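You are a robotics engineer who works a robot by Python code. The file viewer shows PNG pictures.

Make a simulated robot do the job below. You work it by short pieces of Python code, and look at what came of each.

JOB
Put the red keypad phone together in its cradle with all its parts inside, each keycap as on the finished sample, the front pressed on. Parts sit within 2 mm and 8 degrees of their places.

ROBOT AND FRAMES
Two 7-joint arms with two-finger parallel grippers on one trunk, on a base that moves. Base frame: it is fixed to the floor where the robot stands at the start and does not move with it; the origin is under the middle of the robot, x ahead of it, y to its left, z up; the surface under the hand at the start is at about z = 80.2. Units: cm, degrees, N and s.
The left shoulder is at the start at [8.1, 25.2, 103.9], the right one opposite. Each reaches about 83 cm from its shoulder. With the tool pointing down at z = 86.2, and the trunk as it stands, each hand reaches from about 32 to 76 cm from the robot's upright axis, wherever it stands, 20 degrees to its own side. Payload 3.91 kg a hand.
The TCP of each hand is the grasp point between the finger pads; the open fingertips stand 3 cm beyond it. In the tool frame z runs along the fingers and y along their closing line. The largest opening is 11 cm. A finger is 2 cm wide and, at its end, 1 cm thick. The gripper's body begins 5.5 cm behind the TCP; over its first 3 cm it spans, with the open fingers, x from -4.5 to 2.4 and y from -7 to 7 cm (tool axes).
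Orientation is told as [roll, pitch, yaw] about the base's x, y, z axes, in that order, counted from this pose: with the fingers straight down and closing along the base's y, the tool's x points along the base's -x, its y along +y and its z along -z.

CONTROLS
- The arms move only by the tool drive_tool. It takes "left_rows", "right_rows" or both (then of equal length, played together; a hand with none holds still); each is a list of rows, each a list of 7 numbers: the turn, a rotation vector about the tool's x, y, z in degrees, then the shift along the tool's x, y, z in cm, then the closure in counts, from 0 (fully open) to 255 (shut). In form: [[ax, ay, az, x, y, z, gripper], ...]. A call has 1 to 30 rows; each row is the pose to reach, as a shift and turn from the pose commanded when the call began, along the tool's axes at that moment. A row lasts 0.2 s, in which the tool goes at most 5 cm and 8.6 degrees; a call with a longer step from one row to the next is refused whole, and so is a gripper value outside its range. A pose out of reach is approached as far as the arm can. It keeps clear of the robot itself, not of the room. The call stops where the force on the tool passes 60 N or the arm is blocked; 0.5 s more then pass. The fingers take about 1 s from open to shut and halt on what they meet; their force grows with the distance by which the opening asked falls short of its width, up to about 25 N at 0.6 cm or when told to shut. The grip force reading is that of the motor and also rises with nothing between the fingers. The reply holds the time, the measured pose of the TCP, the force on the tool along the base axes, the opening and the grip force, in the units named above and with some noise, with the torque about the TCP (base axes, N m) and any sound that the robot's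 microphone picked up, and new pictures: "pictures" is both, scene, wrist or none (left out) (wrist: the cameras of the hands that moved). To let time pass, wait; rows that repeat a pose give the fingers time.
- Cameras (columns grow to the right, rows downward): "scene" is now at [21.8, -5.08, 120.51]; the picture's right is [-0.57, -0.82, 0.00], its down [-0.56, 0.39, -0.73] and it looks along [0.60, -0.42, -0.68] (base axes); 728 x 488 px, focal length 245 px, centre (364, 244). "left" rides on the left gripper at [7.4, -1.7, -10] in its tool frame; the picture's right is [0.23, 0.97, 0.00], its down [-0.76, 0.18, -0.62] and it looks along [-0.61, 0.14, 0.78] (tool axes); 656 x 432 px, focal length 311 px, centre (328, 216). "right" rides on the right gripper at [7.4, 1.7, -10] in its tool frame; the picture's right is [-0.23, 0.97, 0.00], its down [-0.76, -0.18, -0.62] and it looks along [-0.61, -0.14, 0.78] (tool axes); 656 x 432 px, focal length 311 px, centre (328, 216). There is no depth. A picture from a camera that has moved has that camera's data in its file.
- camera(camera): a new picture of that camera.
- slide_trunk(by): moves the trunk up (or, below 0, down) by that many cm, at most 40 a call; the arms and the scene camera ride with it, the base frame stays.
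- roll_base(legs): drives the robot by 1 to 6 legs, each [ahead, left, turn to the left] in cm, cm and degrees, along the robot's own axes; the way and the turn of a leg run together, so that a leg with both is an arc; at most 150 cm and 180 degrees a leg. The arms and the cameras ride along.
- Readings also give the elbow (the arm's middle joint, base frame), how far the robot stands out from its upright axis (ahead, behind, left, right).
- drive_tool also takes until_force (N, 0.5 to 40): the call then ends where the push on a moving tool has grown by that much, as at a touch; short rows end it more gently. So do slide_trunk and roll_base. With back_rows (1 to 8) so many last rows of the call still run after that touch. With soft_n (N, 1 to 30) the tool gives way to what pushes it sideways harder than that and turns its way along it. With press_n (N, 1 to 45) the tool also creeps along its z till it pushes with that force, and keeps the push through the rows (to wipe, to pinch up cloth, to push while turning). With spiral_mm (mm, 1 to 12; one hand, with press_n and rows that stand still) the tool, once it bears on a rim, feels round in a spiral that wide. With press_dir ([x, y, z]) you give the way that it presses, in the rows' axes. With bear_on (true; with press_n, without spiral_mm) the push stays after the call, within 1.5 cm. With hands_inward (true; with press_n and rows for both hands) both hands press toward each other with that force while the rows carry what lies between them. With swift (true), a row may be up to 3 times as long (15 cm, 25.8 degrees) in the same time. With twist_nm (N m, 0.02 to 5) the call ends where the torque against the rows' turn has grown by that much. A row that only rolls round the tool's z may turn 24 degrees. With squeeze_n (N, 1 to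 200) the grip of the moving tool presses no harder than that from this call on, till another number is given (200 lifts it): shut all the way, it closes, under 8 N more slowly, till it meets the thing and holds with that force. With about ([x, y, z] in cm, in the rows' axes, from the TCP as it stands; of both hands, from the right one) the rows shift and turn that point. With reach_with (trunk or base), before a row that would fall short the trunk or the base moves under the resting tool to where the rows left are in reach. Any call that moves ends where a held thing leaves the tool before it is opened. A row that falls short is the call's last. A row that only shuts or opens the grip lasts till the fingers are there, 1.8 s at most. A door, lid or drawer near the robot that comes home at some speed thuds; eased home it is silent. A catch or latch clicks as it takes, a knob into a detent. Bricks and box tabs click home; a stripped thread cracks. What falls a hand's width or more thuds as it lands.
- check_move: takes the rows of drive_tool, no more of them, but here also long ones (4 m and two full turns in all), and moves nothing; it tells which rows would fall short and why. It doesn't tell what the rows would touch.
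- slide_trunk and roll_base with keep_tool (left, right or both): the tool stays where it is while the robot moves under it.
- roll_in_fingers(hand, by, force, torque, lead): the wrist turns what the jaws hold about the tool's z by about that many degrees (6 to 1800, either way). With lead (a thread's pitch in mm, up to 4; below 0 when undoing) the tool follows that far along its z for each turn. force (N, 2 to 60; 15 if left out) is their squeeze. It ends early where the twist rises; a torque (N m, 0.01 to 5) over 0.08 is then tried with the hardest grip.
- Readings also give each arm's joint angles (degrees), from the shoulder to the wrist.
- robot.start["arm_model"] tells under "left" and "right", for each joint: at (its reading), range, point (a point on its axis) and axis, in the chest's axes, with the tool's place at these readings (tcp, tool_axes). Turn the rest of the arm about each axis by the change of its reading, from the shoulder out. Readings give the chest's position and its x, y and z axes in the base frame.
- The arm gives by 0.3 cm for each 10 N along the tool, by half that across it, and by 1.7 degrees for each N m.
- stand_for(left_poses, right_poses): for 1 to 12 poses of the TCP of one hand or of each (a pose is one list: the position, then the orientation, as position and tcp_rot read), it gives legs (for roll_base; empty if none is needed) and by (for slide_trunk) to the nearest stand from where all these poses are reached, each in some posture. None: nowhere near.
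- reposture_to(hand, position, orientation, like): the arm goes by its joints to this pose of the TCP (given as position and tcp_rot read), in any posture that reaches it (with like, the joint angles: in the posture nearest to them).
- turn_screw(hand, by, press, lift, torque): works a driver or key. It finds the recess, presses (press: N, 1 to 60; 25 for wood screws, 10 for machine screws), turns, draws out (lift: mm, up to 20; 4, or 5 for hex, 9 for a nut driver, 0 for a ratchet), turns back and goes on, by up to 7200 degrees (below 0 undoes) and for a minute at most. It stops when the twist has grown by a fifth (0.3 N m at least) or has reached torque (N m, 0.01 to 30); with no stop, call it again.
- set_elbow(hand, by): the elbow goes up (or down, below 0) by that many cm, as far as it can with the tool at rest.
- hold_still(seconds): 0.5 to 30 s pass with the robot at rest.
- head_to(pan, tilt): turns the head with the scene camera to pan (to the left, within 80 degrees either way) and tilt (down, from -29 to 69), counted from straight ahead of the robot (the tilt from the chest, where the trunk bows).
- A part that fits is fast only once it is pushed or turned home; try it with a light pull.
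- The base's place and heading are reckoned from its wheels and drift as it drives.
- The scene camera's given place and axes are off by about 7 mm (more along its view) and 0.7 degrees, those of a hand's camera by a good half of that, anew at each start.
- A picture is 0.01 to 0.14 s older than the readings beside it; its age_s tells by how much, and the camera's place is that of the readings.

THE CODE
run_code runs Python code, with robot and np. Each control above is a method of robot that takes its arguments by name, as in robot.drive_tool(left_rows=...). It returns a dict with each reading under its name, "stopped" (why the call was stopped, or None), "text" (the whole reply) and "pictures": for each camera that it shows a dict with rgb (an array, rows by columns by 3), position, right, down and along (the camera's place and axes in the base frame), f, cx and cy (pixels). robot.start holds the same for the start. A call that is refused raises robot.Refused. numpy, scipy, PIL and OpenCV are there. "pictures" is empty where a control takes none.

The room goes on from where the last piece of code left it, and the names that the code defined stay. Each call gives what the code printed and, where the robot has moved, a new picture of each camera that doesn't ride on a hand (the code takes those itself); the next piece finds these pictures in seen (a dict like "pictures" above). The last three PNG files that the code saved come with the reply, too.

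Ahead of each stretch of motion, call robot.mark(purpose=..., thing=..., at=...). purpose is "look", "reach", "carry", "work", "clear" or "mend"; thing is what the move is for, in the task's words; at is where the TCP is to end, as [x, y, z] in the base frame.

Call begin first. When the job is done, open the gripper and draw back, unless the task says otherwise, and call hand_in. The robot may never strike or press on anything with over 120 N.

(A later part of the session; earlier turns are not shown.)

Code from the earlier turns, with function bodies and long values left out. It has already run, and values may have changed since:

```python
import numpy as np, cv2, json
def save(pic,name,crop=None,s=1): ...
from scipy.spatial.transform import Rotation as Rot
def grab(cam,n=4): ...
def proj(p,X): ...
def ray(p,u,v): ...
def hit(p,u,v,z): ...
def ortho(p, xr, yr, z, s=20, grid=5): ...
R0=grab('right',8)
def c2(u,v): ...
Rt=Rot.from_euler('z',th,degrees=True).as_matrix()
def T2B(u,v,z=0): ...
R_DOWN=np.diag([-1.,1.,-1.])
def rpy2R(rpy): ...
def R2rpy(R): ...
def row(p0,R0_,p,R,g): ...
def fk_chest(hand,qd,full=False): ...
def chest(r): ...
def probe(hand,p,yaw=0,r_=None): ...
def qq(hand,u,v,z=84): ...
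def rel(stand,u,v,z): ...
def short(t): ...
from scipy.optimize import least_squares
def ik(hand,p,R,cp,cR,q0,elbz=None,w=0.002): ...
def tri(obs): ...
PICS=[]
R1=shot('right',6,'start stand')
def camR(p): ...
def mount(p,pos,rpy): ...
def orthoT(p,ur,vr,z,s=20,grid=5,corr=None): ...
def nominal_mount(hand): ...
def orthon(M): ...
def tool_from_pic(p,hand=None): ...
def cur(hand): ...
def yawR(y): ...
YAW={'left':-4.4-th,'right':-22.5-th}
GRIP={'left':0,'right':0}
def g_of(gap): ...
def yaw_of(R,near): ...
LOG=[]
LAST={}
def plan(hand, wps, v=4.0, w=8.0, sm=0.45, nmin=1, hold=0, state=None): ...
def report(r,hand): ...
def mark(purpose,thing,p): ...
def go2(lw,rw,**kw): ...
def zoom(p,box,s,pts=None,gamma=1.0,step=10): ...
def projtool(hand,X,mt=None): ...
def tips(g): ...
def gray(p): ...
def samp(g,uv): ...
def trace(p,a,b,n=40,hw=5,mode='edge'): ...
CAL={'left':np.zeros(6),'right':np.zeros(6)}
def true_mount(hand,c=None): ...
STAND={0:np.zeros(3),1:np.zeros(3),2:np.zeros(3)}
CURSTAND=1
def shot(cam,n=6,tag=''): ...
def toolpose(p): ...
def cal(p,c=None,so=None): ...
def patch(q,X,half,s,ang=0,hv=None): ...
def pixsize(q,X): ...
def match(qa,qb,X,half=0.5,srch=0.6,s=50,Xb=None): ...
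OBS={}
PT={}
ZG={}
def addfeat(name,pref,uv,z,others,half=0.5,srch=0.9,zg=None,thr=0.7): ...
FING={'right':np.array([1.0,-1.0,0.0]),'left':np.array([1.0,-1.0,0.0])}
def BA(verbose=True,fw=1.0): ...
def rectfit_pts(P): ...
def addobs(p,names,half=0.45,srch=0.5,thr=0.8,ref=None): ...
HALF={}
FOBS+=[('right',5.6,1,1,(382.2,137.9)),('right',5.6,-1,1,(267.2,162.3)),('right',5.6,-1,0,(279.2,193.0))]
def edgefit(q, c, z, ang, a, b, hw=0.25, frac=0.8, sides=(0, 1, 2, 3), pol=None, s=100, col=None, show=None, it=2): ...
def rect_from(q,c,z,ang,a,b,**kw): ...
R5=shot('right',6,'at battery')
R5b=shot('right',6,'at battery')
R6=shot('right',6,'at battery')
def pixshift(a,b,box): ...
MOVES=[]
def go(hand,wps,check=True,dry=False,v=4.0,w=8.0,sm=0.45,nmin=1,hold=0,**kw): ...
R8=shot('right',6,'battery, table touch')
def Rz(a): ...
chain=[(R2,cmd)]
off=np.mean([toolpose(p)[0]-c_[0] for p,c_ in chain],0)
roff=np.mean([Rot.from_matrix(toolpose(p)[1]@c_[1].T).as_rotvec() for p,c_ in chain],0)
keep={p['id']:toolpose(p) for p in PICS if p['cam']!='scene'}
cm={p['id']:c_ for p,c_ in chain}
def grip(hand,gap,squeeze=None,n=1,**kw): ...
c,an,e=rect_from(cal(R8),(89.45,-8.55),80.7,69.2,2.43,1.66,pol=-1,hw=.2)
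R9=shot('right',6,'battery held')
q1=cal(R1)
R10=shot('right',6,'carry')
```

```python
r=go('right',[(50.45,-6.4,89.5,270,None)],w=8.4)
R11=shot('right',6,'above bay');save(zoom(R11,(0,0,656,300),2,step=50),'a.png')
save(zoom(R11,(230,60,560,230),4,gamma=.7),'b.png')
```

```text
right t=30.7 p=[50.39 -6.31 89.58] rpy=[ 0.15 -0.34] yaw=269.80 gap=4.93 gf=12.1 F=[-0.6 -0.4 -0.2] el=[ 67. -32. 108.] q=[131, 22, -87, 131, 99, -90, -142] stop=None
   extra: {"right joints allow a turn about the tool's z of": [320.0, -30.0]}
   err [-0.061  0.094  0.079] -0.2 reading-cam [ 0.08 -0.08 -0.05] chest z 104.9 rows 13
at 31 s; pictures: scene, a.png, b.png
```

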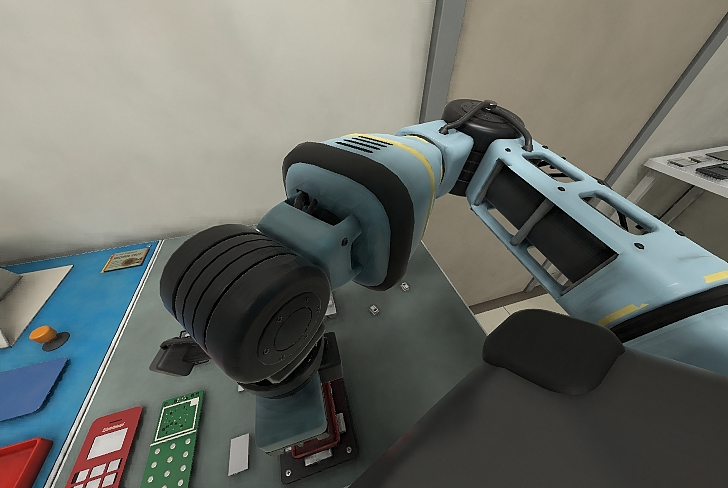

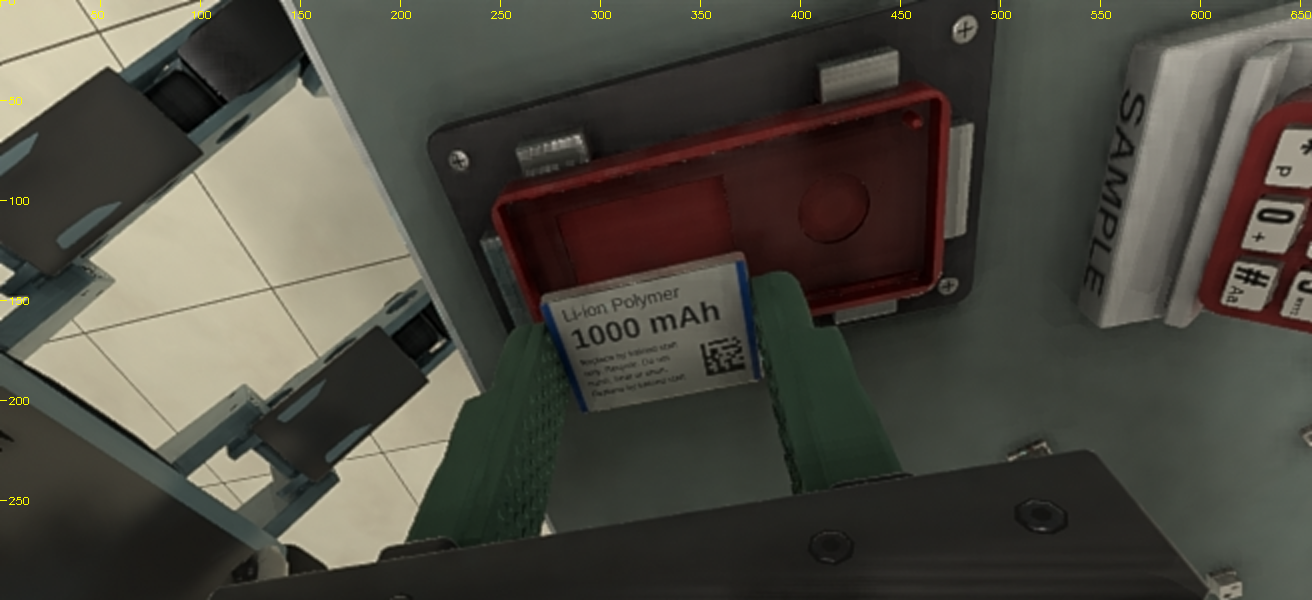

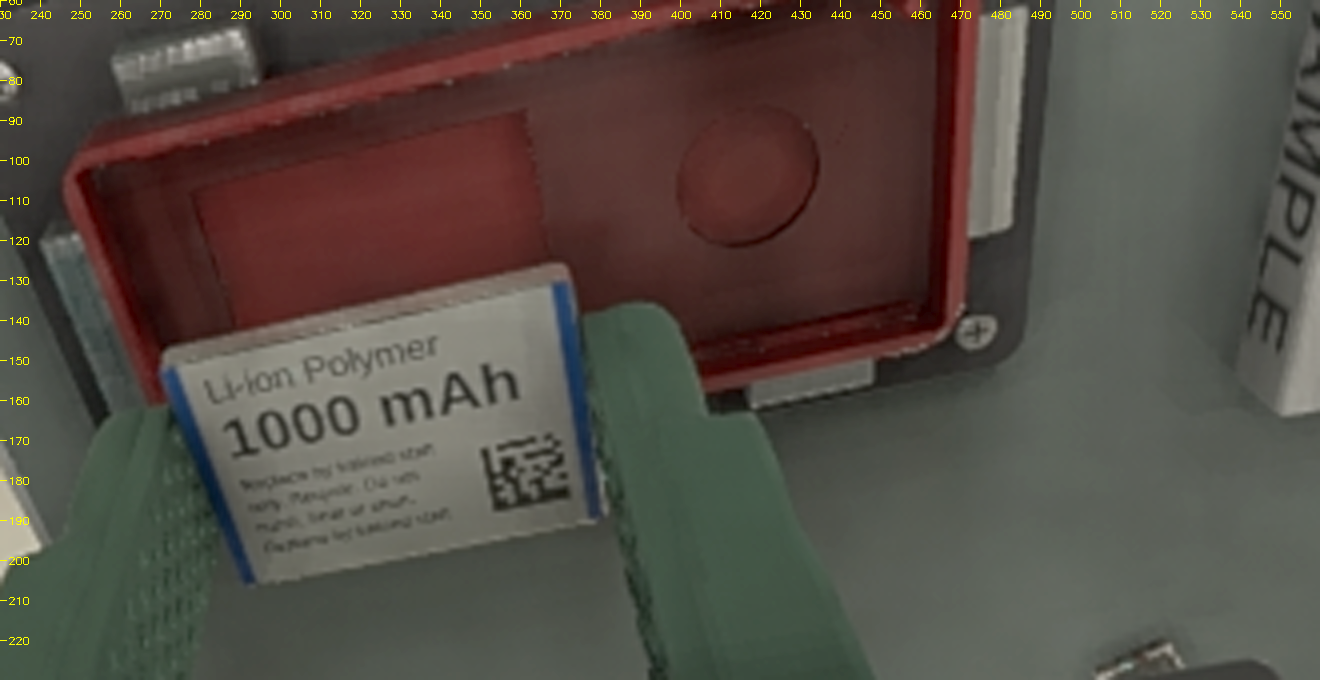

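```python
from scipy.sparse import lil_matrix
DP={}
def cal(p,c=None,so=None,dp=None):
    tp,R=toolpose(p); dp=DP.get(p.get('id')) if dp is None else dp
    if dp is not None: tp=tp+dp[:3];R=Rot.from_rotvec(dp[3:],degrees=True).as_matrix()@R
    t,M=true_mount(p['cam'],c); so=STAND[p['stand']] if so is None else so
    if np.any(so):
        Z=Rz(so[2]); o=np.array([53,-6,0.]); tp=Z@(tp-o)+o+np.r_[so[:2],0];R=Z@R
    pos=tp+R@t; A=R@M
    return dict(rgb=p['rgb'],position=pos,right=A[:,0],down=A[:,1],along=A[:,2],f=p['f'],cx=p['cx'],cy=p['cy'],tp=tp,R=R)
for n in OBS:
    for i in (12,):
        OBS[n].pop(i,None)
ZPRI={}
def BA(verbose=False,fw=1.0,sp=0.06,sr=0.09):
    names=[n for n in OBS if len(OBS[n])>1]; groups=sorted({ZG[n] for n in names if n in ZG})
    ids=sorted({i for n in names for i in OBS[n]}); ng=len(groups);ni=len(ids);o1=24+ng;o2=o1+6*ni
    x0=np.r_[CAL['right'],CAL['left'],STAND[0],STAND[2],FING['right'],FING['left'],[np.mean([PT[n][2] for n in names if ZG.get(n)==g]) for g in groups],np.ravel([DP.get(i,np.zeros(6)) for i in ids]),np.ravel([PT[n] for n in names])]
    idx={i:[k for k,n in enumerate(names) if i in OBS[n]] for i in ids}; uvs={i:np.array([OBS[names[k]][i] for k in idx[i]]) for i in ids}
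    zk=[k for k,n in enumerate(names) if n in ZG];zi=[groups.index(ZG[names[k]]) for k in zk];zp=[g for g in groups if g in ZPRI]
    def f(x,det=False):
        C={'right':x[:6],'left':x[6:12]};SO={0:x[12:15],1:np.zeros(3),2:x[15:18]};F={'right':x[18:21],'left':x[21:24]};zg=x[24:o1];dp=x[o1:o2].reshape(-1,6);P=x[o2:].reshape(-1,3);e=[];D={}
        for j,i in enumerate(ids):
            p=PICS[i];q=cal(p,C[p['cam']],SO[p['stand']],dp[j]);d=proj(q,P[idx[i]])-uvs[i];e.append(d.ravel()/0.2);D[i]=d
        e.append(dp/np.array([sp]*3+[sr]*3));e.append((P[zk,2]-zg[zi])/0.01)
        fe=[];TM={h:true_mount(h,C[h]) for h in C}
        for hand,gap,sy,near,uv in FOBS:
            X=[F[hand][0 if near else 1],sy*(gap/2+F[hand][2]),3.0];d=projtool(hand,X,TM[hand])-uv;fe.append(d);e.append(fw*d/(0.4 if near else 1.0))
        for h in C: e+= [C[h]/np.array([.3,.3,.6,.5,.5,.5]),(F[h]-[1,-1,0])/np.array([.15,.15,.1]),[(F[h][0]+F[h][1])/0.03]]
        e+=[SO[0]/1.,SO[2]/1.,[(zg[groups.index(g)]-ZPRI[g][0])/ZPRI[g][1] for g in zp]]
        if det: return D,fe
        return np.concatenate([np.ravel(a) for a in e])
    m=len(f(x0));S=lil_matrix((m,len(x0)),dtype=int);k0=0
    for j,i in enumerate(ids):
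        for k in idx[i]:
            S[k0:k0+2,:18]=1;S[k0:k0+2,o1+6*j:o1+6*j+6]=1;S[k0:k0+2,o2+3*k:o2+3*k+3]=1;k0+=2
    for j in range(6*ni): S[k0,o1+j]=1;k0+=1
    for k,g in zip(zk,zi): S[k0,o2+3*k+2]=1;S[k0,24+g]=1;k0+=1
    S[k0:,:o1]=1
    from scipy.optimize._numdiff import approx_derivative,group_columns
    S=S.tocsc();grp=group_columns(S);x=x0.copy()
    for it in range(12):
        e=f(x);J=approx_derivative(f,x,method='2-point',abs_step=1e-5,sparsity=(S,grp)).toarray();w=1/np.sqrt(1+(e/2.5)**2)
        H=J.T@(J*w[:,None]);dx=-np.linalg.solve(H+1e-6*np.eye(len(x)),J.T@(w*e));x+=dx
        if np.abs(dx).max()<5e-4:break
    sd=np.sqrt(np.diag(np.linalg.inv(H+1e-6*np.eye(len(x)))))
    CAL['right']=x[:6].copy();CAL['left']=x[6:12].copy();STAND[0]=x[12:15].copy();STAND[2]=x[15:18].copy();FING['right']=x[18:21].copy();FING['left']=x[21:24].copy()
    for k,n in enumerate(names): PT[n]=x[o2+3*k:o2+3*k+3].copy()
    for j,i in enumerate(ids): DP[i]=x[o1+6*j:o1+6*j+6].copy()
    D,fe=f(x,True)
    print('R',x[:6].round(3),'sd',sd[:6].round(3));print('L',x[6:12].round(3),'sd',sd[6:12].round(3));print('stands',x[12:18].round(3),'fing',x[18:24].round(3))
    print('z groups',{g:(float(round(x[24+k],3)),float(round(sd[24+k],3))) for k,g in enumerate(groups)})
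    print('rms',{i:round(float(np.sqrt((D[i]**2).mean())),2) for i in ids})
    bad=[(names[idx[i][k]],i,D[i][k].round(1).tolist()) for i in ids for k in range(len(idx[i])) if np.abs(D[i][k]).max()>0.7]
    if bad: print('bad',bad)
    if verbose:
        print('fing res',np.round(fe,1).tolist())
        for i in ids: print('  dp',i,DP[i].round(2))
    if verbose>1:
        for k,n in enumerate(names): print('  ',n,PT[n].round(3),sd[o2+3*k:o2+3*k+3].round(3),len(OBS[n]))
HALF.update(scr0=.4,scr1=.4,scr2=.4,scr3=.4,ris_d=1.3,k9=.42,k6=.42,spk=.9)
addobs(R11,['scr1','scr2','scr3'],srch=.6,thr=.7);addobs(R10,['scr2','scr3','k9','k6','ris_d'],srch=.6,thr=.7)
addfeat('spkhole',R11,(417,104),81.0,[R1,R0,R10],1.2,0.5)
addfeat('bayNE',R11,(362,88),81.0,[R1,R0],0.4,0.4,zg='floor');addfeat('bayNW',R11,(277.5,107),81.0,[R1,R0],0.35,0.4,zg='floor')
addfeat('pcb_sq',R1,(483,111),81.0,[R0,R10],0.5,0.5)
BA(2)
```

```text
[('scr1', 0.66, [-0.03, 0.26]), ('scr2', 0.88, [-0.04, 0.25]), ('scr3', 0.83, [-0.07, 0.25])]
[('scr2', 0.68, [0.05, -0.21]), ('scr3', 0.85, [0.04, -0.2]), ('k9', 0.95, [0.0, 0.01]), ('k6', 0.94, [-0.01, 0.08]), ('ris_d', 0.93, [0.14, -0.05])]
spkhole [55.99 -6.36 81.  ] [(0, 0.63, [0.29, -0.02]), (6, 0.6, [0.42, 0.02]), (17, 0.5, [0.34, 0.16])]
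bayNE [52.84 -4.66 81.  ] [(0, 0, None), (6, 0.66, [0.33, 0.36])]
bayNW [47.56 -4.6  81.  ] [(0, 0, None), (6, 0.84, [-0.3, 0.16])]
pcb_sq [56.51  9.45 81.  ] [(6, 0, None), (17, 0.98, [-0.18, 0.36])]
R [ 0.1    0.22  -0.695  0.032 -0.275 -0.261] sd [0.026 0.032 0.058 0.088 0.087 0.071]
L [ 0.  0.  0. -0. -0. -0.] sd [0.3 0.3 0.6 0.5 0.5 0.5]
stands [-0.359  0.057  0.1    0.    -0.    -0.   ] fing [ 0.961 -0.957  0.06   1.    -1.    -0.   ]
z groups {'batt': (80.483, 0.114), 'floor': (80.998, 0.1), 'key': (80.832, 0.074), 'ris': (80.664, 0.086), 'scr': (80.858, 0.076)}
rms {0: 0.12, 1: 0.07, 4: 0.06, 6: 0.4, 9: 0.03, 11: 0.1, 13: 0.03, 14: 0.04, 15: 0.02, 17: 0.07, 18: 0.26}
bad [('scr2', 6, [0.7, 0.0]), ('bayNW', 6, [-1.8, 0.6])]
fing res [[0.2, 0.1], [0.2, 0.4], [-0.1, -0.0], [0.1, -0.3], [-0.2, 0.1], [0.2, -0.1], [0.2, -0.5], [0.1, 0.0], [-0.0, -0.1], [0.4, 0.4]]
  dp 0 [-0.04  0.03 -0.02 -0.    0.04  0.01]
  dp 1 [ 0.04 -0.02 -0.06 -0.04 -0.03  0.11]
  dp 4 [ 0.03 -0.04  0.09 -0.05 -0.01  0.02]
  dp 6 [ 0.04 -0.03 -0.02  0.02 -0.04 -0.03]
  dp 9 [-0.    0.02  0.01 -0.   -0.01 -0.01]
  dp 11 [-0.04 -0.04 -0.05  0.03  0.01 -0.03]
  dp 13 [-0.07 -0.08 -0.   -0.01  0.01  0.01]
  dp 14 [ 0.07  0.13 -0.03  0.02 -0.01  0.01]
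  dp 15 [ 0.   -0.03  0.02 -0.    0.   -0.01]
  dp 17 [ 0.02  0.04 -0.01  0.02 -0.01  0.04]
  dp 18 [-0.06  0.05  0.12  0.05 -0.01 -0.08]
   bt_qr [ 91.961 -16.826  80.483] [0.071 0.044 0.114] 2
   bt_1 [ 89.647 -19.172  80.482] [0.059 0.047 0.114] 2
   bt_h [ 90.376 -16.728  80.483] [0.063 0.043 0.114] 2
   green [ 82.018 -28.391  80.833] [0.04  0.051 0.074] 5
   red [ 90.088 -29.902  80.83 ] [0.048 0.059 0.075] 4
   k9 [ 63.727 -19.373  80.832] [0.035 0.038 0.074] 4
   k6 [ 67.027 -26.997  80.832] [0.037 0.043 0.074] 3
   k4 [ 74.357 -16.513  80.833] [0.037 0.038 0.075] 3
   k7 [ 75.321 -20.874  80.831] [0.038 0.041 0.075] 3
   spk [73.019  5.127 80.383] [0.063 0.065 0.106] 3
   k0 [ 47.625 -32.213  80.832] [0.062 0.065 0.075] 2
   scr0 [45.439 -9.959 80.858] [0.053 0.061 0.077] 2
   scr1 [45.44  -2.56  80.857] [0.057 0.062 0.077] 2
   scr2 [59.648 -2.501 80.852] [0.044 0.044 0.077] 3
   scr3 [59.628 -9.974 80.864] [0.04  0.041 0.076] 4
   ris_d [64.485  3.234 80.664] [0.048 0.05  0.085] 3
   ris_b [48.985  3.251 80.664] [0.058 0.06  0.086] 2
   b2_qr [90.679 -7.466 80.483] [0.071 0.044 0.114] 3
   b2_1 [88.397 -9.882 80.483] [0.059 0.052 0.114] 3
   b2_h [89.407 -7.274 80.482] [0.065 0.043 0.114] 3
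   b2_t [ 89.921 -10.148  80.484] [0.066 0.053 0.114] 3
   bayNW [47.487 -4.542 80.998] [0.053 0.054 0.099] 2
   pcb_sq [56.602  9.594 80.978] [0.059 0.064 0.095] 2
at 31 s; pictures: none, as the robot has not moved
```

```python
OBS.pop('bayNW');OBS.pop('bayNE');OBS.pop('spkhole');OBS['scr1'][R11['id']]=np.array([229.3,80.5])
BA()
def toolcam(p):
    # camera in a frame like the table's: tool at the origin with yaw 0 (u=-x_tool, v=y_tool, z=-z_tool)
    t,M=true_mount(p['cam']);A=R_DOWN@M
    return dict(rgb=p['rgb'],position=R_DOWN@t,right=A[:,0],down=A[:,1],along=A[:,2],f=p['f'],cx=p['cx'],cy=p['cy'])
def ortho2(q,ur,vr,z,s=100,grid=1,gamma=1,rects=(),pts=(),gain=1):
    im=ortho(q,ur,vr,z,s,0)
    im=np.ascontiguousarray((255*np.clip(gain*im/255.,0,1)**gamma).astype(np.uint8))
    def px(u,v): return (int(round(((vr[1]-v)*s-.5)*16)),int(round(((ur[1]-u)*s-.5)*16)))
    for x in np.arange(np.ceil(ur[0]/grid)*grid,ur[1],grid):
        r_=int((ur[1]-x)*s); cv2.line(im,(0,r_),(10,r_),(255,255,0),1); cv2.putText(im,'%g'%x,(12,r_+4),0,0.4,(255,255,0),1)
    for y in np.arange(np.ceil(vr[0]/grid)*grid,vr[1],grid):
        c=int((vr[1]-y)*s); cv2.line(im,(c,0),(c,10),(255,255,0),1); cv2.putText(im,'%g'%y,(c-8,22),0,0.4,(255,255,0),1)
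    for rc in rects:
        cu,cv_,an,a,b=rc[:5];zz=rc[5] if len(rc)>5 else z;col=rc[6] if len(rc)>6 else (0,255,255)
        P=[Rz(an)@np.array([i*a,j*b,0])+[cu,cv_,zz] for i,j in((1,1),(1,-1),(-1,-1),(-1,1))]
        P=[hit(q,*proj(q,X),z) for X in P]
        for k in range(4): cv2.line(im,px(*P[k][:2]),px(*P[(k+1)%4][:2]),col,1,cv2.LINE_AA,4)
    for X in pts:
        X=hit(q,*proj(q,X),z) if len(X)>2 else X
        cv2.circle(im,px(*X[:2]),32,(255,0,255),-1,cv2.LINE_AA,4)
    return im
print(rect_from(toolcam(R11),(0,0),-2.68,90,2.45,1.66,pol=None,hw=.15))
print(rect_from(toolcam(R9),(0,0),-2.68,90,2.45,1.66,pol=-1,hw=.15))
save(ortho2(toolcam(R11),(-3,3),(-4,4),-2.68,150,rects=[(0,0,90,2.45,1.66)]),'b.png')
save(np.hstack([ortho2(cal(p),(44,61),(-11,-2),81.0,70,gamma=.6) for p in(R11,R1)]),'a.png')
```

```text
R [ 0.101  0.201 -0.709 -0.048 -0.275 -0.253] sd [0.025 0.032 0.058 0.085 0.085 0.07 ]
L [ 0.  0.  0. -0. -0. -0.] sd [0.3 0.3 0.6 0.5 0.5 0.5]
stands [-0.46   0.139 -0.015  0.    -0.    -0.   ] fing [ 0.961 -0.959  0.063  1.    -1.    -0.   ]
z groups {'batt': (80.527, 0.113), 'key': (80.833, 0.073), 'ris': (80.701, 0.085), 'scr': (80.903, 0.076)}
rms {0: 0.05, 1: 0.06, 4: 0.06, 6: 0.1, 9: 0.03, 11: 0.1, 13: 0.04, 14: 0.04, 15: 0.02, 17: 0.04, 18: 0.05}
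(array([0.063, 0.016]), np.float64(88.88281645457846), {0: (2.489, -0.89, 0.058), 1: (2.457, 1.31, 0.01), 2: (1.62, -3.17, 0.068), 3: (1.746, 0.11, 0.003)})
(array([0.049, 0.019]), np.float64(90.24035464889485), {0: (2.482, 0.16, 0.007), 1: (2.444, -0.32, 0.072), 2: (1.646, 0.39, 0.002), 3: (1.744, 0.29, 0.001)})
at 31 s; pictures: b.png, a.png
```

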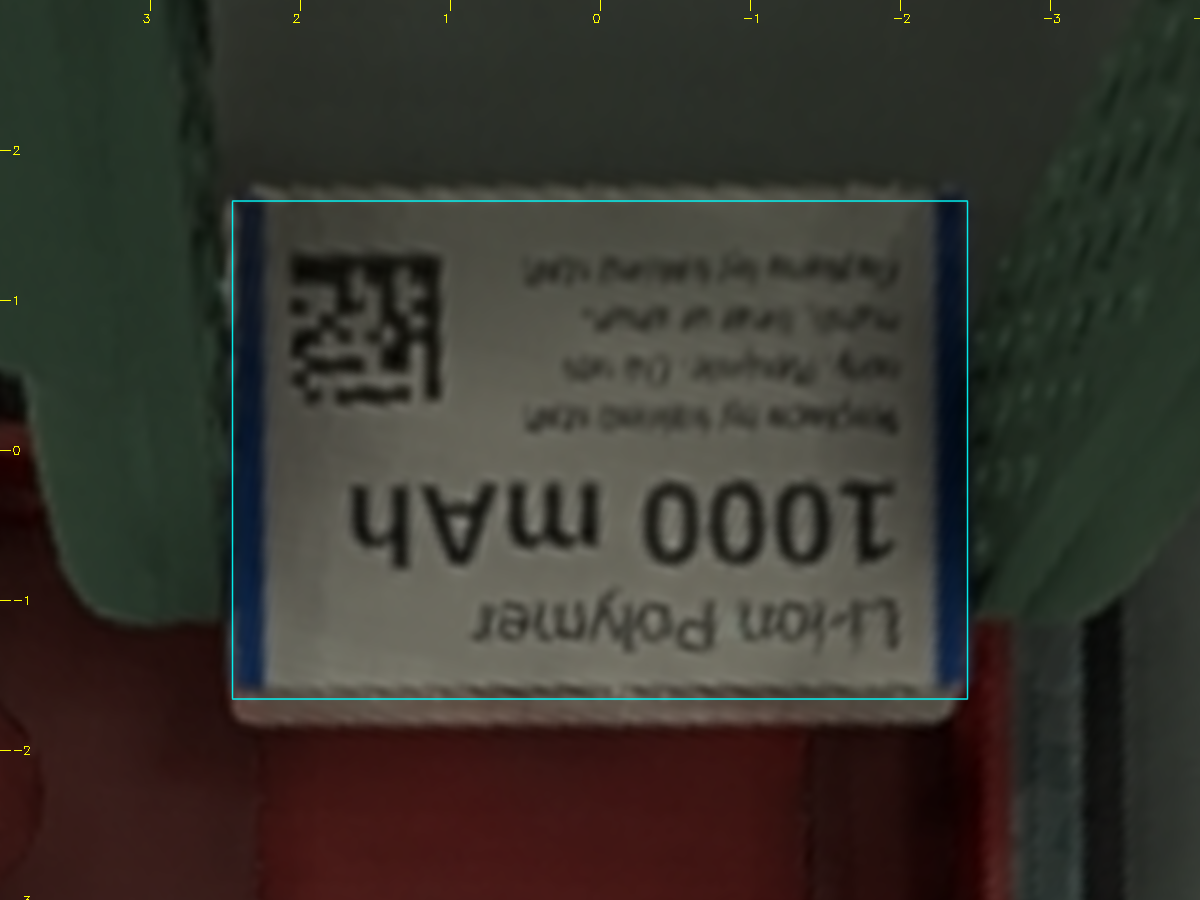

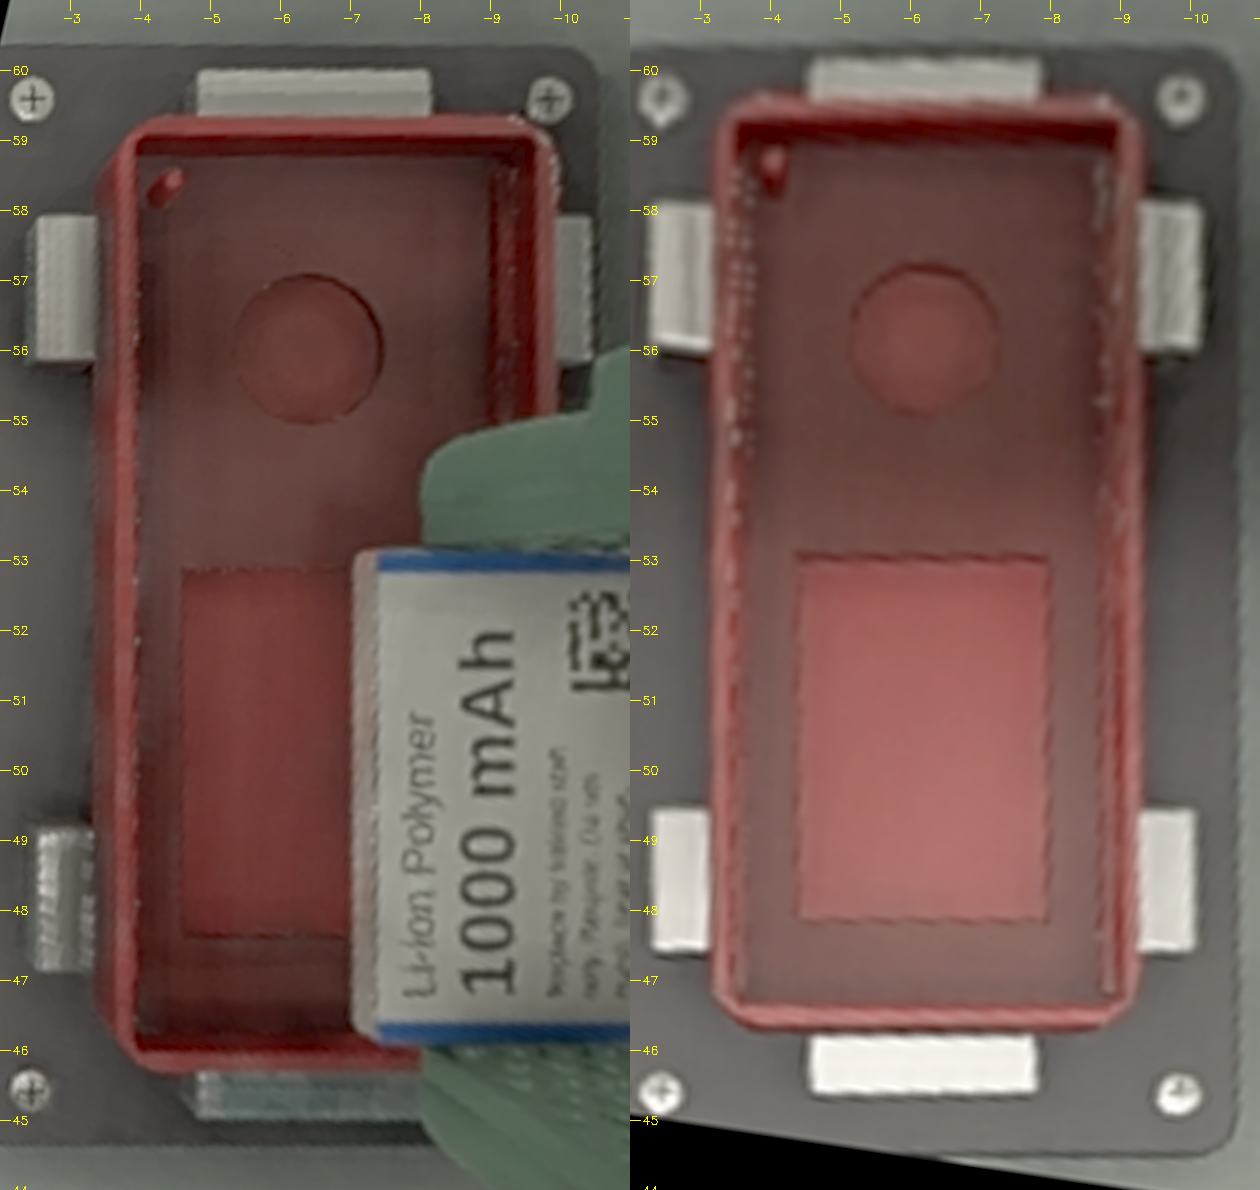

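```python
def profile(q,c,z,ang,side,d,t0,t1,hw=0.4,col=None):
    ex=np.array([np.cos(np.radians(ang)),np.sin(np.radians(ang))]);ey=np.array([-ex[1],ex[0]])
    n,t=[(ex,ey),(-ex,ey),(ey,ex),(-ey,ex)][side];o=np.arange(-hw,hw,0.005);ts=np.linspace(t0,t1,40)
    P=np.array(c[:2])+(d+o[None,:,None])*n+ts[:,None,None]*t
    g=gray(q) if col is None else q['rgb'].astype(float)@np.array(col)
    return d+o,samp(g,proj(q,np.concatenate([P,np.full(P.shape[:2]+(1,),z)],-1))).mean(0)
save(np.hstack([ortho2(cal(p),(44,61),(-11,-2),81.5,70,gamma=.6) for p in(R11,R1)]),'a.png')
save(np.hstack([ortho2(cal(p),(44,61),(-11,-2),82.6,70,gamma=.6) for p in(R11,R1)]),'b.png')
save(np.hstack([ortho2(cal(R10),(52,61),(-11,-2),z,70,gamma=.6) for z in(81.5,82.6)]),'c.png')
print(cal(R11)['position'],cal(R1)['position'],cal(R10)['position'],[PT['scr%d'%k].round(2) for k in range(4)])
```

```text
[ 52.30191847   1.34893686 100.12829242] [ 42.55128714  -4.41756993 113.68352169] [ 72.51912602 -22.8909684  102.56467562] [array([45.36, -9.86, 80.9 ]), array([45.37, -2.46, 80.9 ]), array([59.6 , -2.49, 80.9 ]), array([59.6, -9.9, 80.9])]
at 31 s; pictures: a.png, b.png, c.png
```

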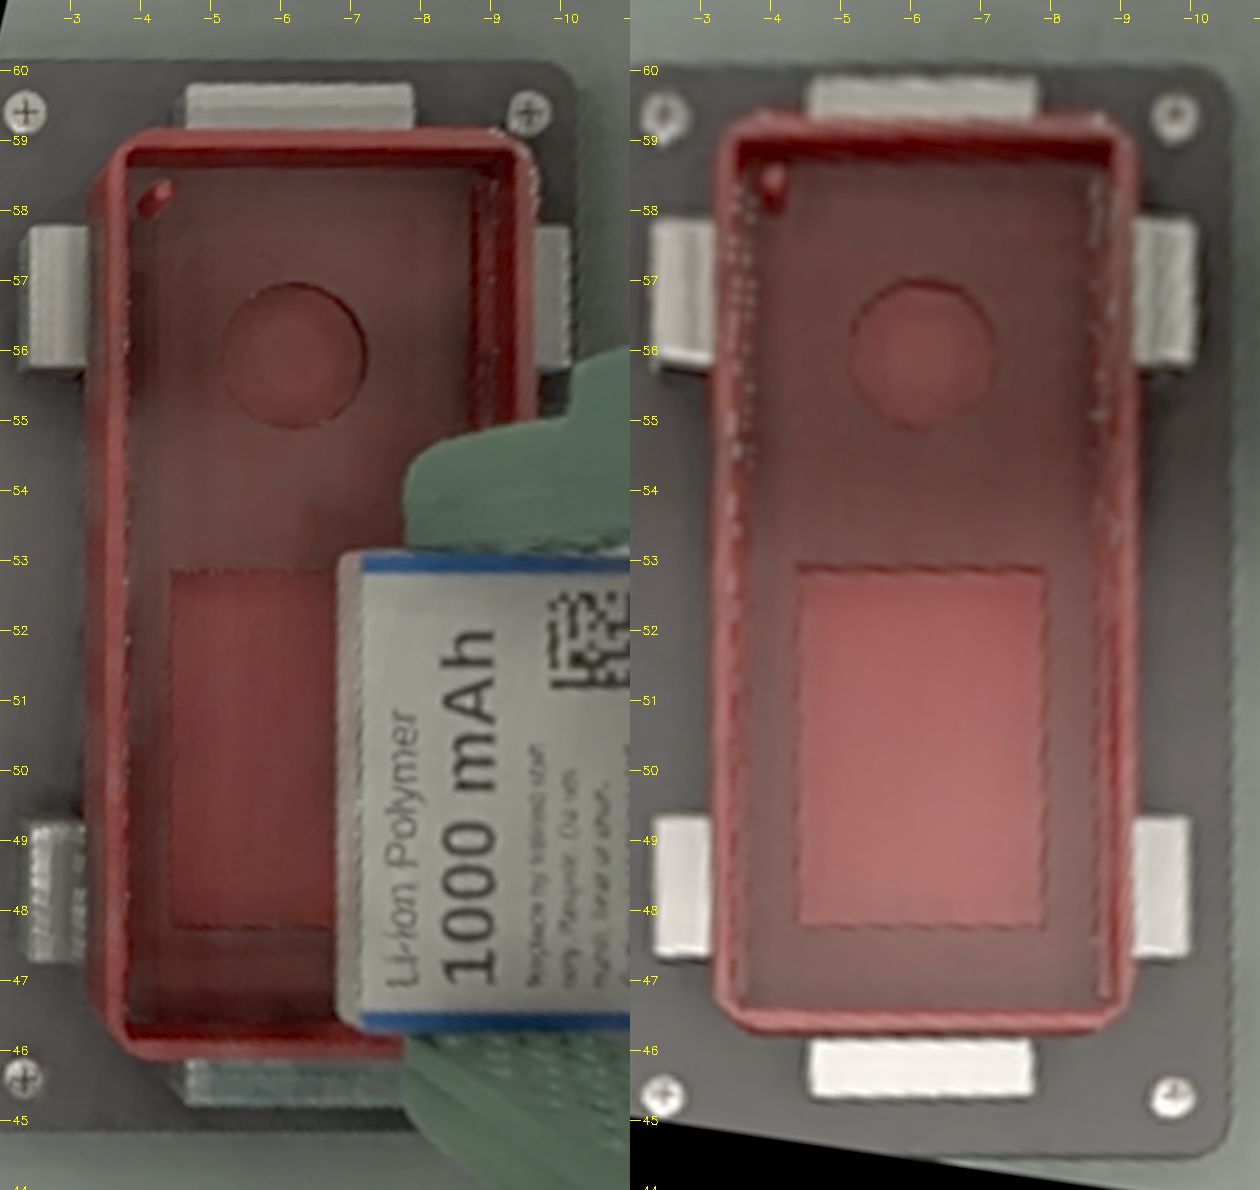

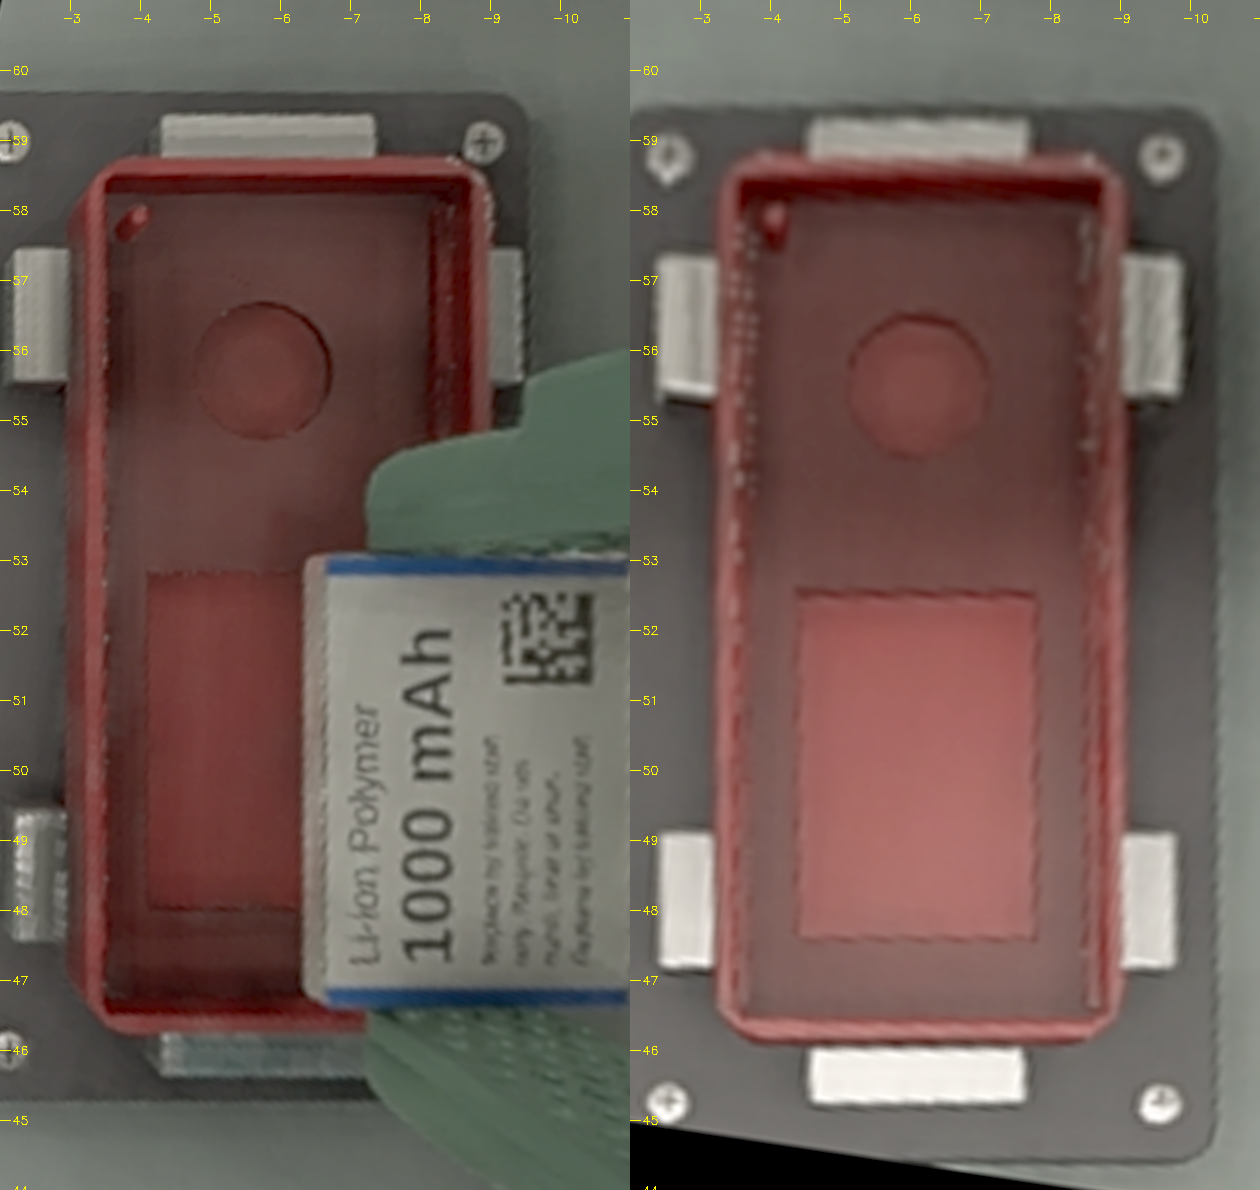

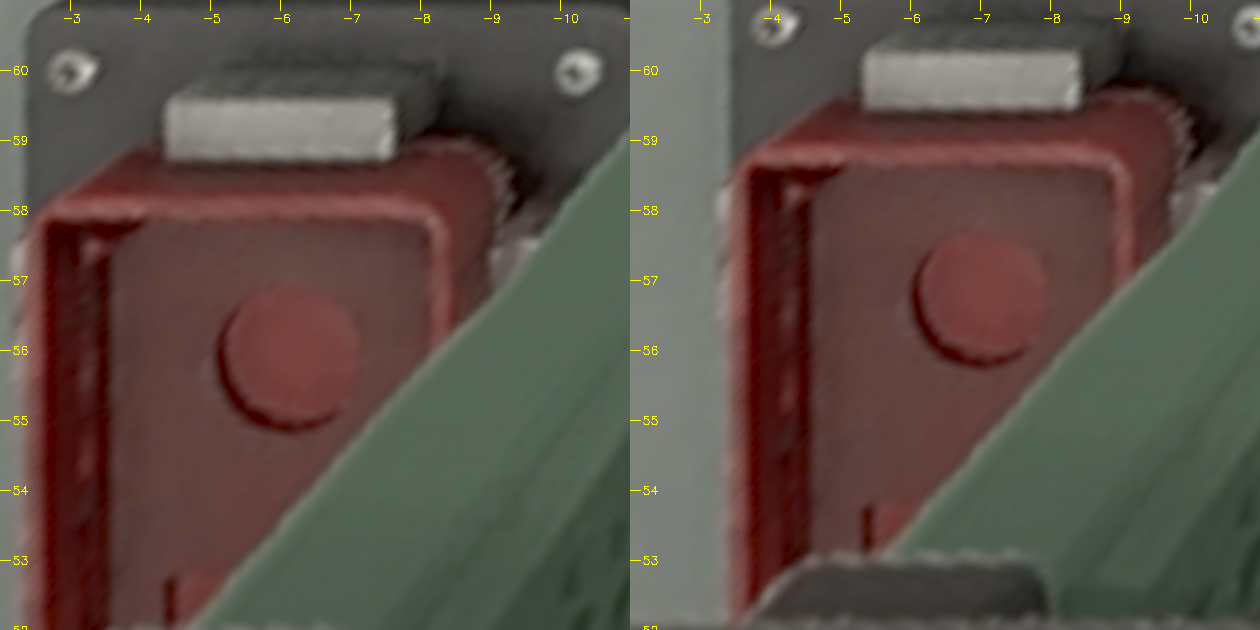

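```python
def locate(p,names,srch=0.4,thr=0.7,sp=0.07,sr=0.1,store=True,quiet=False):
    # refine this picture's pose from known features
    DP.pop(p['id'],None);qb=cal(p);X=[];U=[];used=[]
    for n in names:
        cand=[i for i in OBS[n] if i!=p['id']]
        def cost(i):
            qa=cal(PICS[i]);da=qa['position']-PT[n];db=qb['position']-PT[n]
            return np.linalg.norm(da/np.linalg.norm(da)-db/np.linalg.norm(db))+np.linalg.norm(da)/25
        i0=min(cand,key=cost);qa=cal(PICS[i0]);Xa=hit(qa,*OBS[n][i0],PT[n][2]);uv=proj(qb,PT[n])
        if not(10<uv[0]<646 and 8<uv[1]<300): continue
        Y,c=match(qa,qb,Xa,HALF.get(n,0.45),srch,Xb=PT[n])
        if c>thr: X.append(PT[n]);U.append(proj(qb,Y));used.append(n)
    X=np.array(X);U=np.array(U)
    if not used: print('no features');return
    f=lambda d:np.r_[(proj(cal(p,dp=d),X)-U).ravel()/0.2,d[:3]/sp,d[3:]/sr]
    s=least_squares(f,np.zeros(6),loss='soft_l1',f_scale=2);DP[p['id']]=s.x;res=proj(cal(p),X)-U
    if store:
        for n,u,e in zip(used,U,res):
            if np.abs(e).max()<1: OBS[n][p['id']]=u
    if not quiet: print('located',p['id'],'dp',s.x.round(3),'n',len(used),'rms %.2f'%np.sqrt((res**2).mean()),[(n,e.round(1).tolist()) for n,e in zip(used,res) if np.abs(e).max()>.6])
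    return used
r=go('right',[(50.30,-6.10,85.7,269.6,None)],v=1.5)
R12=shot('right',6,'battery hover');print(locate(R12,['scr0','scr1','scr2','scr3']))
q=cal(R12);print(q['tp'],R2rpy(q['R']))
save(ortho2(q,(44,61),(-11,-1),81.55,75,gamma=.6,rects=[(50.32,-6.16,-.1,2.575,1.76),(52.48,-6.17,-.1,6.03,2.65,82.5)]),'a.png')
```

```text
right t=32.0 p=[50.69 -6.11 85.57] rpy=[0.26 0.18] yaw=269.68 gap=4.93 gf=11.9 F=[ 0.1 -0.3  0.8] el=[ 67. -32. 106.] q=[127, 22, -91, 132, 92, -88, -142] stop=None
   extra: {"right joints allow a turn about the tool's z of": [310.0, -30.0]}
   err [ 0.387 -0.01  -0.131] 0.08 reading-cam [-0.1  -0.08  0.11] chest z 104.9 rows 5
located 19 dp [-0.238 -0.003 -0.095 -0.     0.04   0.002] n 3 rms 0.12 []
['scr1', 'scr2', 'scr3']
[50.44840817 -6.11301041 85.47434396] [  0.21889622   0.18053193 -90.32174389]
at 32 s; pictures: scene, a.png
```

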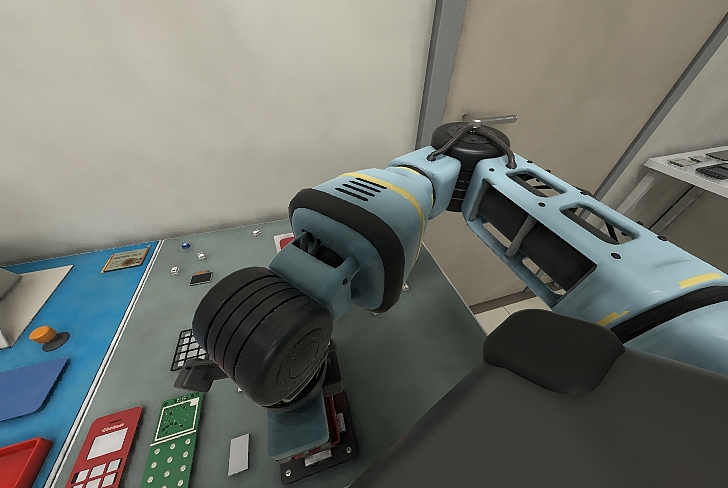

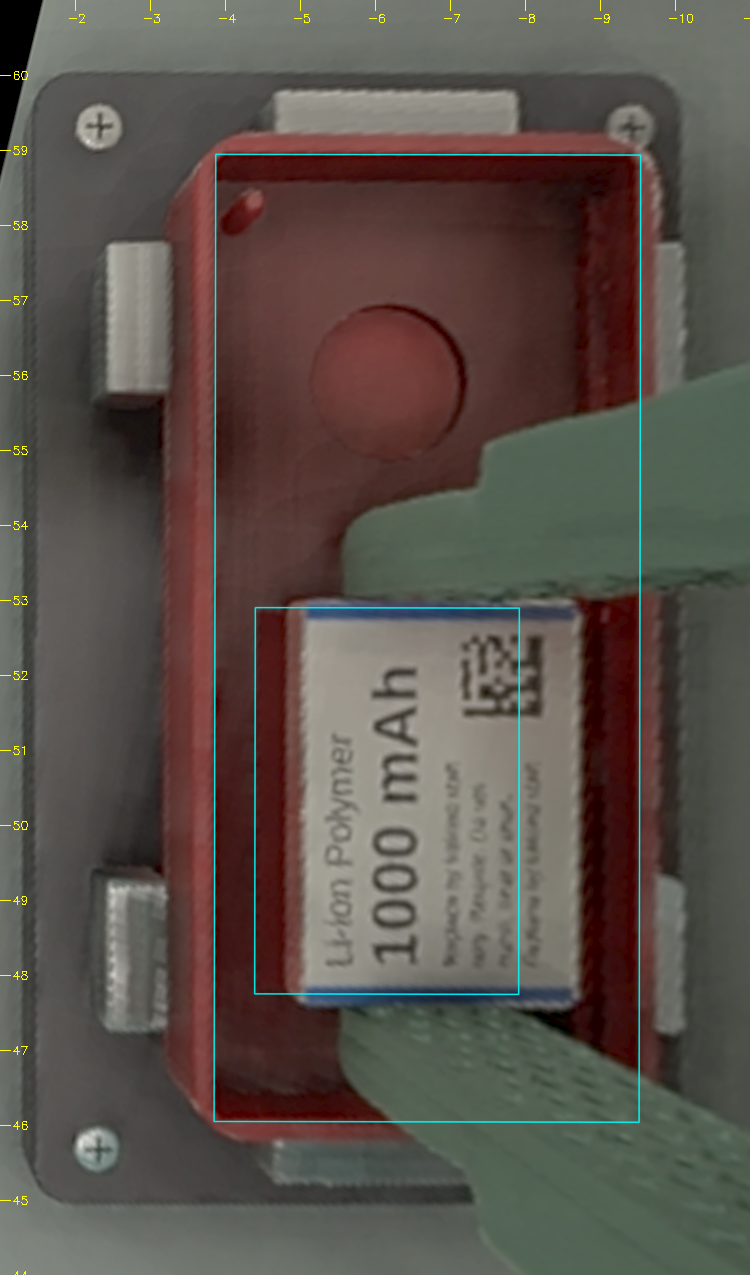

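```python
BA(1,sp=0.1,sr=0.1)
def go(hand,wps,pic=None,check=True,dry=False,v=4.0,w=8.0,sm=0.45,nmin=1,hold=0,level=True,**kw):
    raw=cur(hand)
    if pic is not None: q=cal(pic);s0=(q['tp'],q['R'])
    else:
        so=STAND[CURSTAND];Z=Rz(so[2]);o=np.array([53,-6,0.]);s0=(Z@(raw[0]-o)+o+np.r_[so[:2],0],Z@raw[1])
    rows,k=plan(hand,wps,v,w,sm,nmin,hold,state=s0,level=level)
    assert len(rows)<=30,len(rows)
    if check or dry:
        t=robot.check_move(**{hand+'_rows':rows})['text']
        if dry: print(len(rows),t); return
        if 'would fall short' in t: raise RuntimeError(t)
    r=robot.drive_tool(**{hand+'_rows':rows},**kw)
    YAW[hand]=k[3];GRIP[hand]=int(round(k[4])); report(r,hand)
    s1=LOG[-1][3:5];MOVES.append((hand,s0,k,s1,r['stopped'],rows,r));LAST['target']=k
    print('   raw move err',(s1[0]-raw[0]-(k[:3]-s0[0])).round(3),round(YAW[hand]-k[3],2),'reading-cam',(LOG[-1][1]-s1[0]).round(2),'rows',len(rows))
    return r
def plan(hand,wps,v=4.0,w=8.0,sm=0.45,nmin=1,hold=0,state=None,level=True):
    p0,R0_=state or cur(hand); y0=yaw_of(R0_,YAW[hand]); res=Rot.from_matrix(R0_@yawR(y0).T).as_rotvec()
    K=[np.r_[p0,y0,GRIP[hand]]];T=[0.]
    for wp in wps:
        k=np.r_[wp[:3],K[-1][3] if wp[3] is None else wp[3],K[-1][4] if wp[4] is None else g_of(wp[4])].astype(float)
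        vv=wp[5] if len(wp)>5 else v
        T.append(T[-1]+max(np.linalg.norm(k[:3]-K[-1][:3])/vv,abs(k[3]-K[-1][3])/w,abs(k[4]-K[-1][4])/50 if GRIP[hand]<255 else 0,1e-3));K.append(k)
    K=np.array(K);T=np.array(T); W=sm/0.2
    n=max(int(np.ceil(T[-1]+W-1e-6)),nmin); T=T*(n-W)/T[-1] if n>W else T
    rows=[];prev=np.zeros(3)
    for i in range(1,n+1):
        ts=i-np.linspace(0,W,21) if i<n else np.array([T[-1]+1])
        k=np.array([np.interp(ts,T,K[:,j]).mean() for j in range(5)])
        R=Rot.from_rotvec(res*((1-i/n) if level else 1)).as_matrix()@yawR(k[3])
        rw=row(p0,R0_,k[:3],R,int(round(k[4]))); rv=np.array(rw[:3]); a=np.linalg.norm(rv)
        if a>90 and rv@prev<0: rv=rv/a*(a-360)
        prev=rv; rows.append([*np.round(rv,3).tolist(),*np.round(rw[3:6],4).tolist(),rw[6]])
    rows+= [rows[-1]]*hold
    return rows,K[-1]
def report(r,hand):
    p,R=cur(hand); YAW[hand]=yaw_of(R,YAW[hand])
    LOG.append((hand,Rt.T@np.array(r[hand+'_position']),Rt.T@rpy2R(r[hand+'_tcp_rot']),p,R))
    LAST['r']=r
    print('%s t=%.1f p=%s rpy=%s yaw=%.2f gap=%s gf=%s F=%s el=%s q=%s stop=%s'%(hand,r['time_s'],p.round(2),R2rpy(R)[:2].round(2),YAW[hand],r[hand+'_finger_gap'],r[hand+'_grip_force'],(Rt.T@np.array(r[hand+'_ft_force'])).round(1),(Rt.T@np.array(r[hand+'_elbow'])).round(0),np.round(r[hand+'_joint angles']).astype(int).tolist(),(r['stopped'] or '')[:90]))
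    known=set(robot.start.keys())
    extra={k:v for k,v in r.items() if k not in known and 'joints allow' not in k and not k.startswith('stopped') and not(k.endswith('mean force') and not k.startswith(hand))}
    if extra: print('   extra:',extra)
q=cal(R12);print(q['tp'],R2rpy(q['R']))
print(edgefit(cal(R11),(50.32,-6.16),81.55,-.1,2.575,1.76,hw=.15,frac=.5,sides=(2,),pol=-1,col=(1,-.5,-.5)),edgefit(cal(R1),(50.32,-6.16),81.55,-.1,2.575,1.76,hw=.2,pol=-1,col=(1,-.5,-.5)))
save(np.hstack([ortho2(cal(p),(44,61),(-11,-2),81.55,70,gamma=.6,rects=[(50.32,-6.16,-.1,2.575,1.76)]) for p in(R11,R1)]),'a.png')
```

```text
R [ 0.105  0.21  -0.693 -0.015 -0.292 -0.222] sd [0.028 0.034 0.07  0.096 0.095 0.075]
L [ 0.  0.  0. -0. -0. -0.] sd [0.3 0.3 0.6 0.5 0.5 0.5]
stands [-0.353  0.154 -0.021  0.    -0.    -0.   ] fing [ 0.958 -0.957  0.06   1.    -1.    -0.   ]
z groups {'batt': (80.55, 0.133), 'key': (80.879, 0.092), 'ris': (80.745, 0.102), 'scr': (80.948, 0.093)}
rms {0: 0.05, 1: 0.05, 4: 0.03, 6: 0.1, 9: 0.02, 11: 0.05, 13: 0.03, 14: 0.03, 15: 0.02, 17: 0.03, 18: 0.05, 19: 0.06}
fing res [[0.2, 0.0], [0.2, 0.3], [-0.1, 0.1], [0.0, -0.3], [-0.2, 0.0], [0.2, -0.1], [0.2, -0.5], [0.1, 0.0], [-0.0, -0.0], [0.4, 0.3]]
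  dp 0 [-0.03  0.02  0.02  0.01  0.04  0.02]
  dp 1 [ 0.04  0.01 -0.04  0.01 -0.02  0.05]
  dp 4 [ 0.03 -0.03  0.12 -0.03 -0.01  0.  ]
  dp 6 [ 0.03 -0.01  0.04 -0.   -0.02 -0.02]
  dp 9 [-0.01  0.01  0.03 -0.01 -0.01 -0.01]
  dp 11 [-0.06 -0.08 -0.05  0.01  0.01 -0.01]
  dp 13 [-0.08 -0.07  0.01 -0.01  0.    0.  ]
  dp 14 [ 0.08  0.12 -0.04  0.01 -0.    0.01]
  dp 15 [ 0.01 -0.04  0.02  0.    0.   -0.01]
  dp 17 [ 0.05  0.11  0.06  0.02 -0.01  0.01]
  dp 18 [ 0.1  -0.02 -0.1   0.01 -0.01 -0.01]
  dp 19 [-0.16 -0.   -0.08 -0.    0.02 -0.  ]
[50.52631873 -6.11267473 85.49358815] [  0.23984304   0.17980983 -90.32672813]
{2: (np.float64(1.715), np.float64(-0.11), 0.003)} {0: (np.float64(2.576), np.float64(0.1), 0.001), 1: (np.float64(2.45), np.float64(-0.15), 0.007), 2: (np.float64(1.761), np.float64(-0.03), 0.004), 3: (np.float64(1.721), np.float64(-0.31), 0.007)}
at 32 s; pictures: a.png
```

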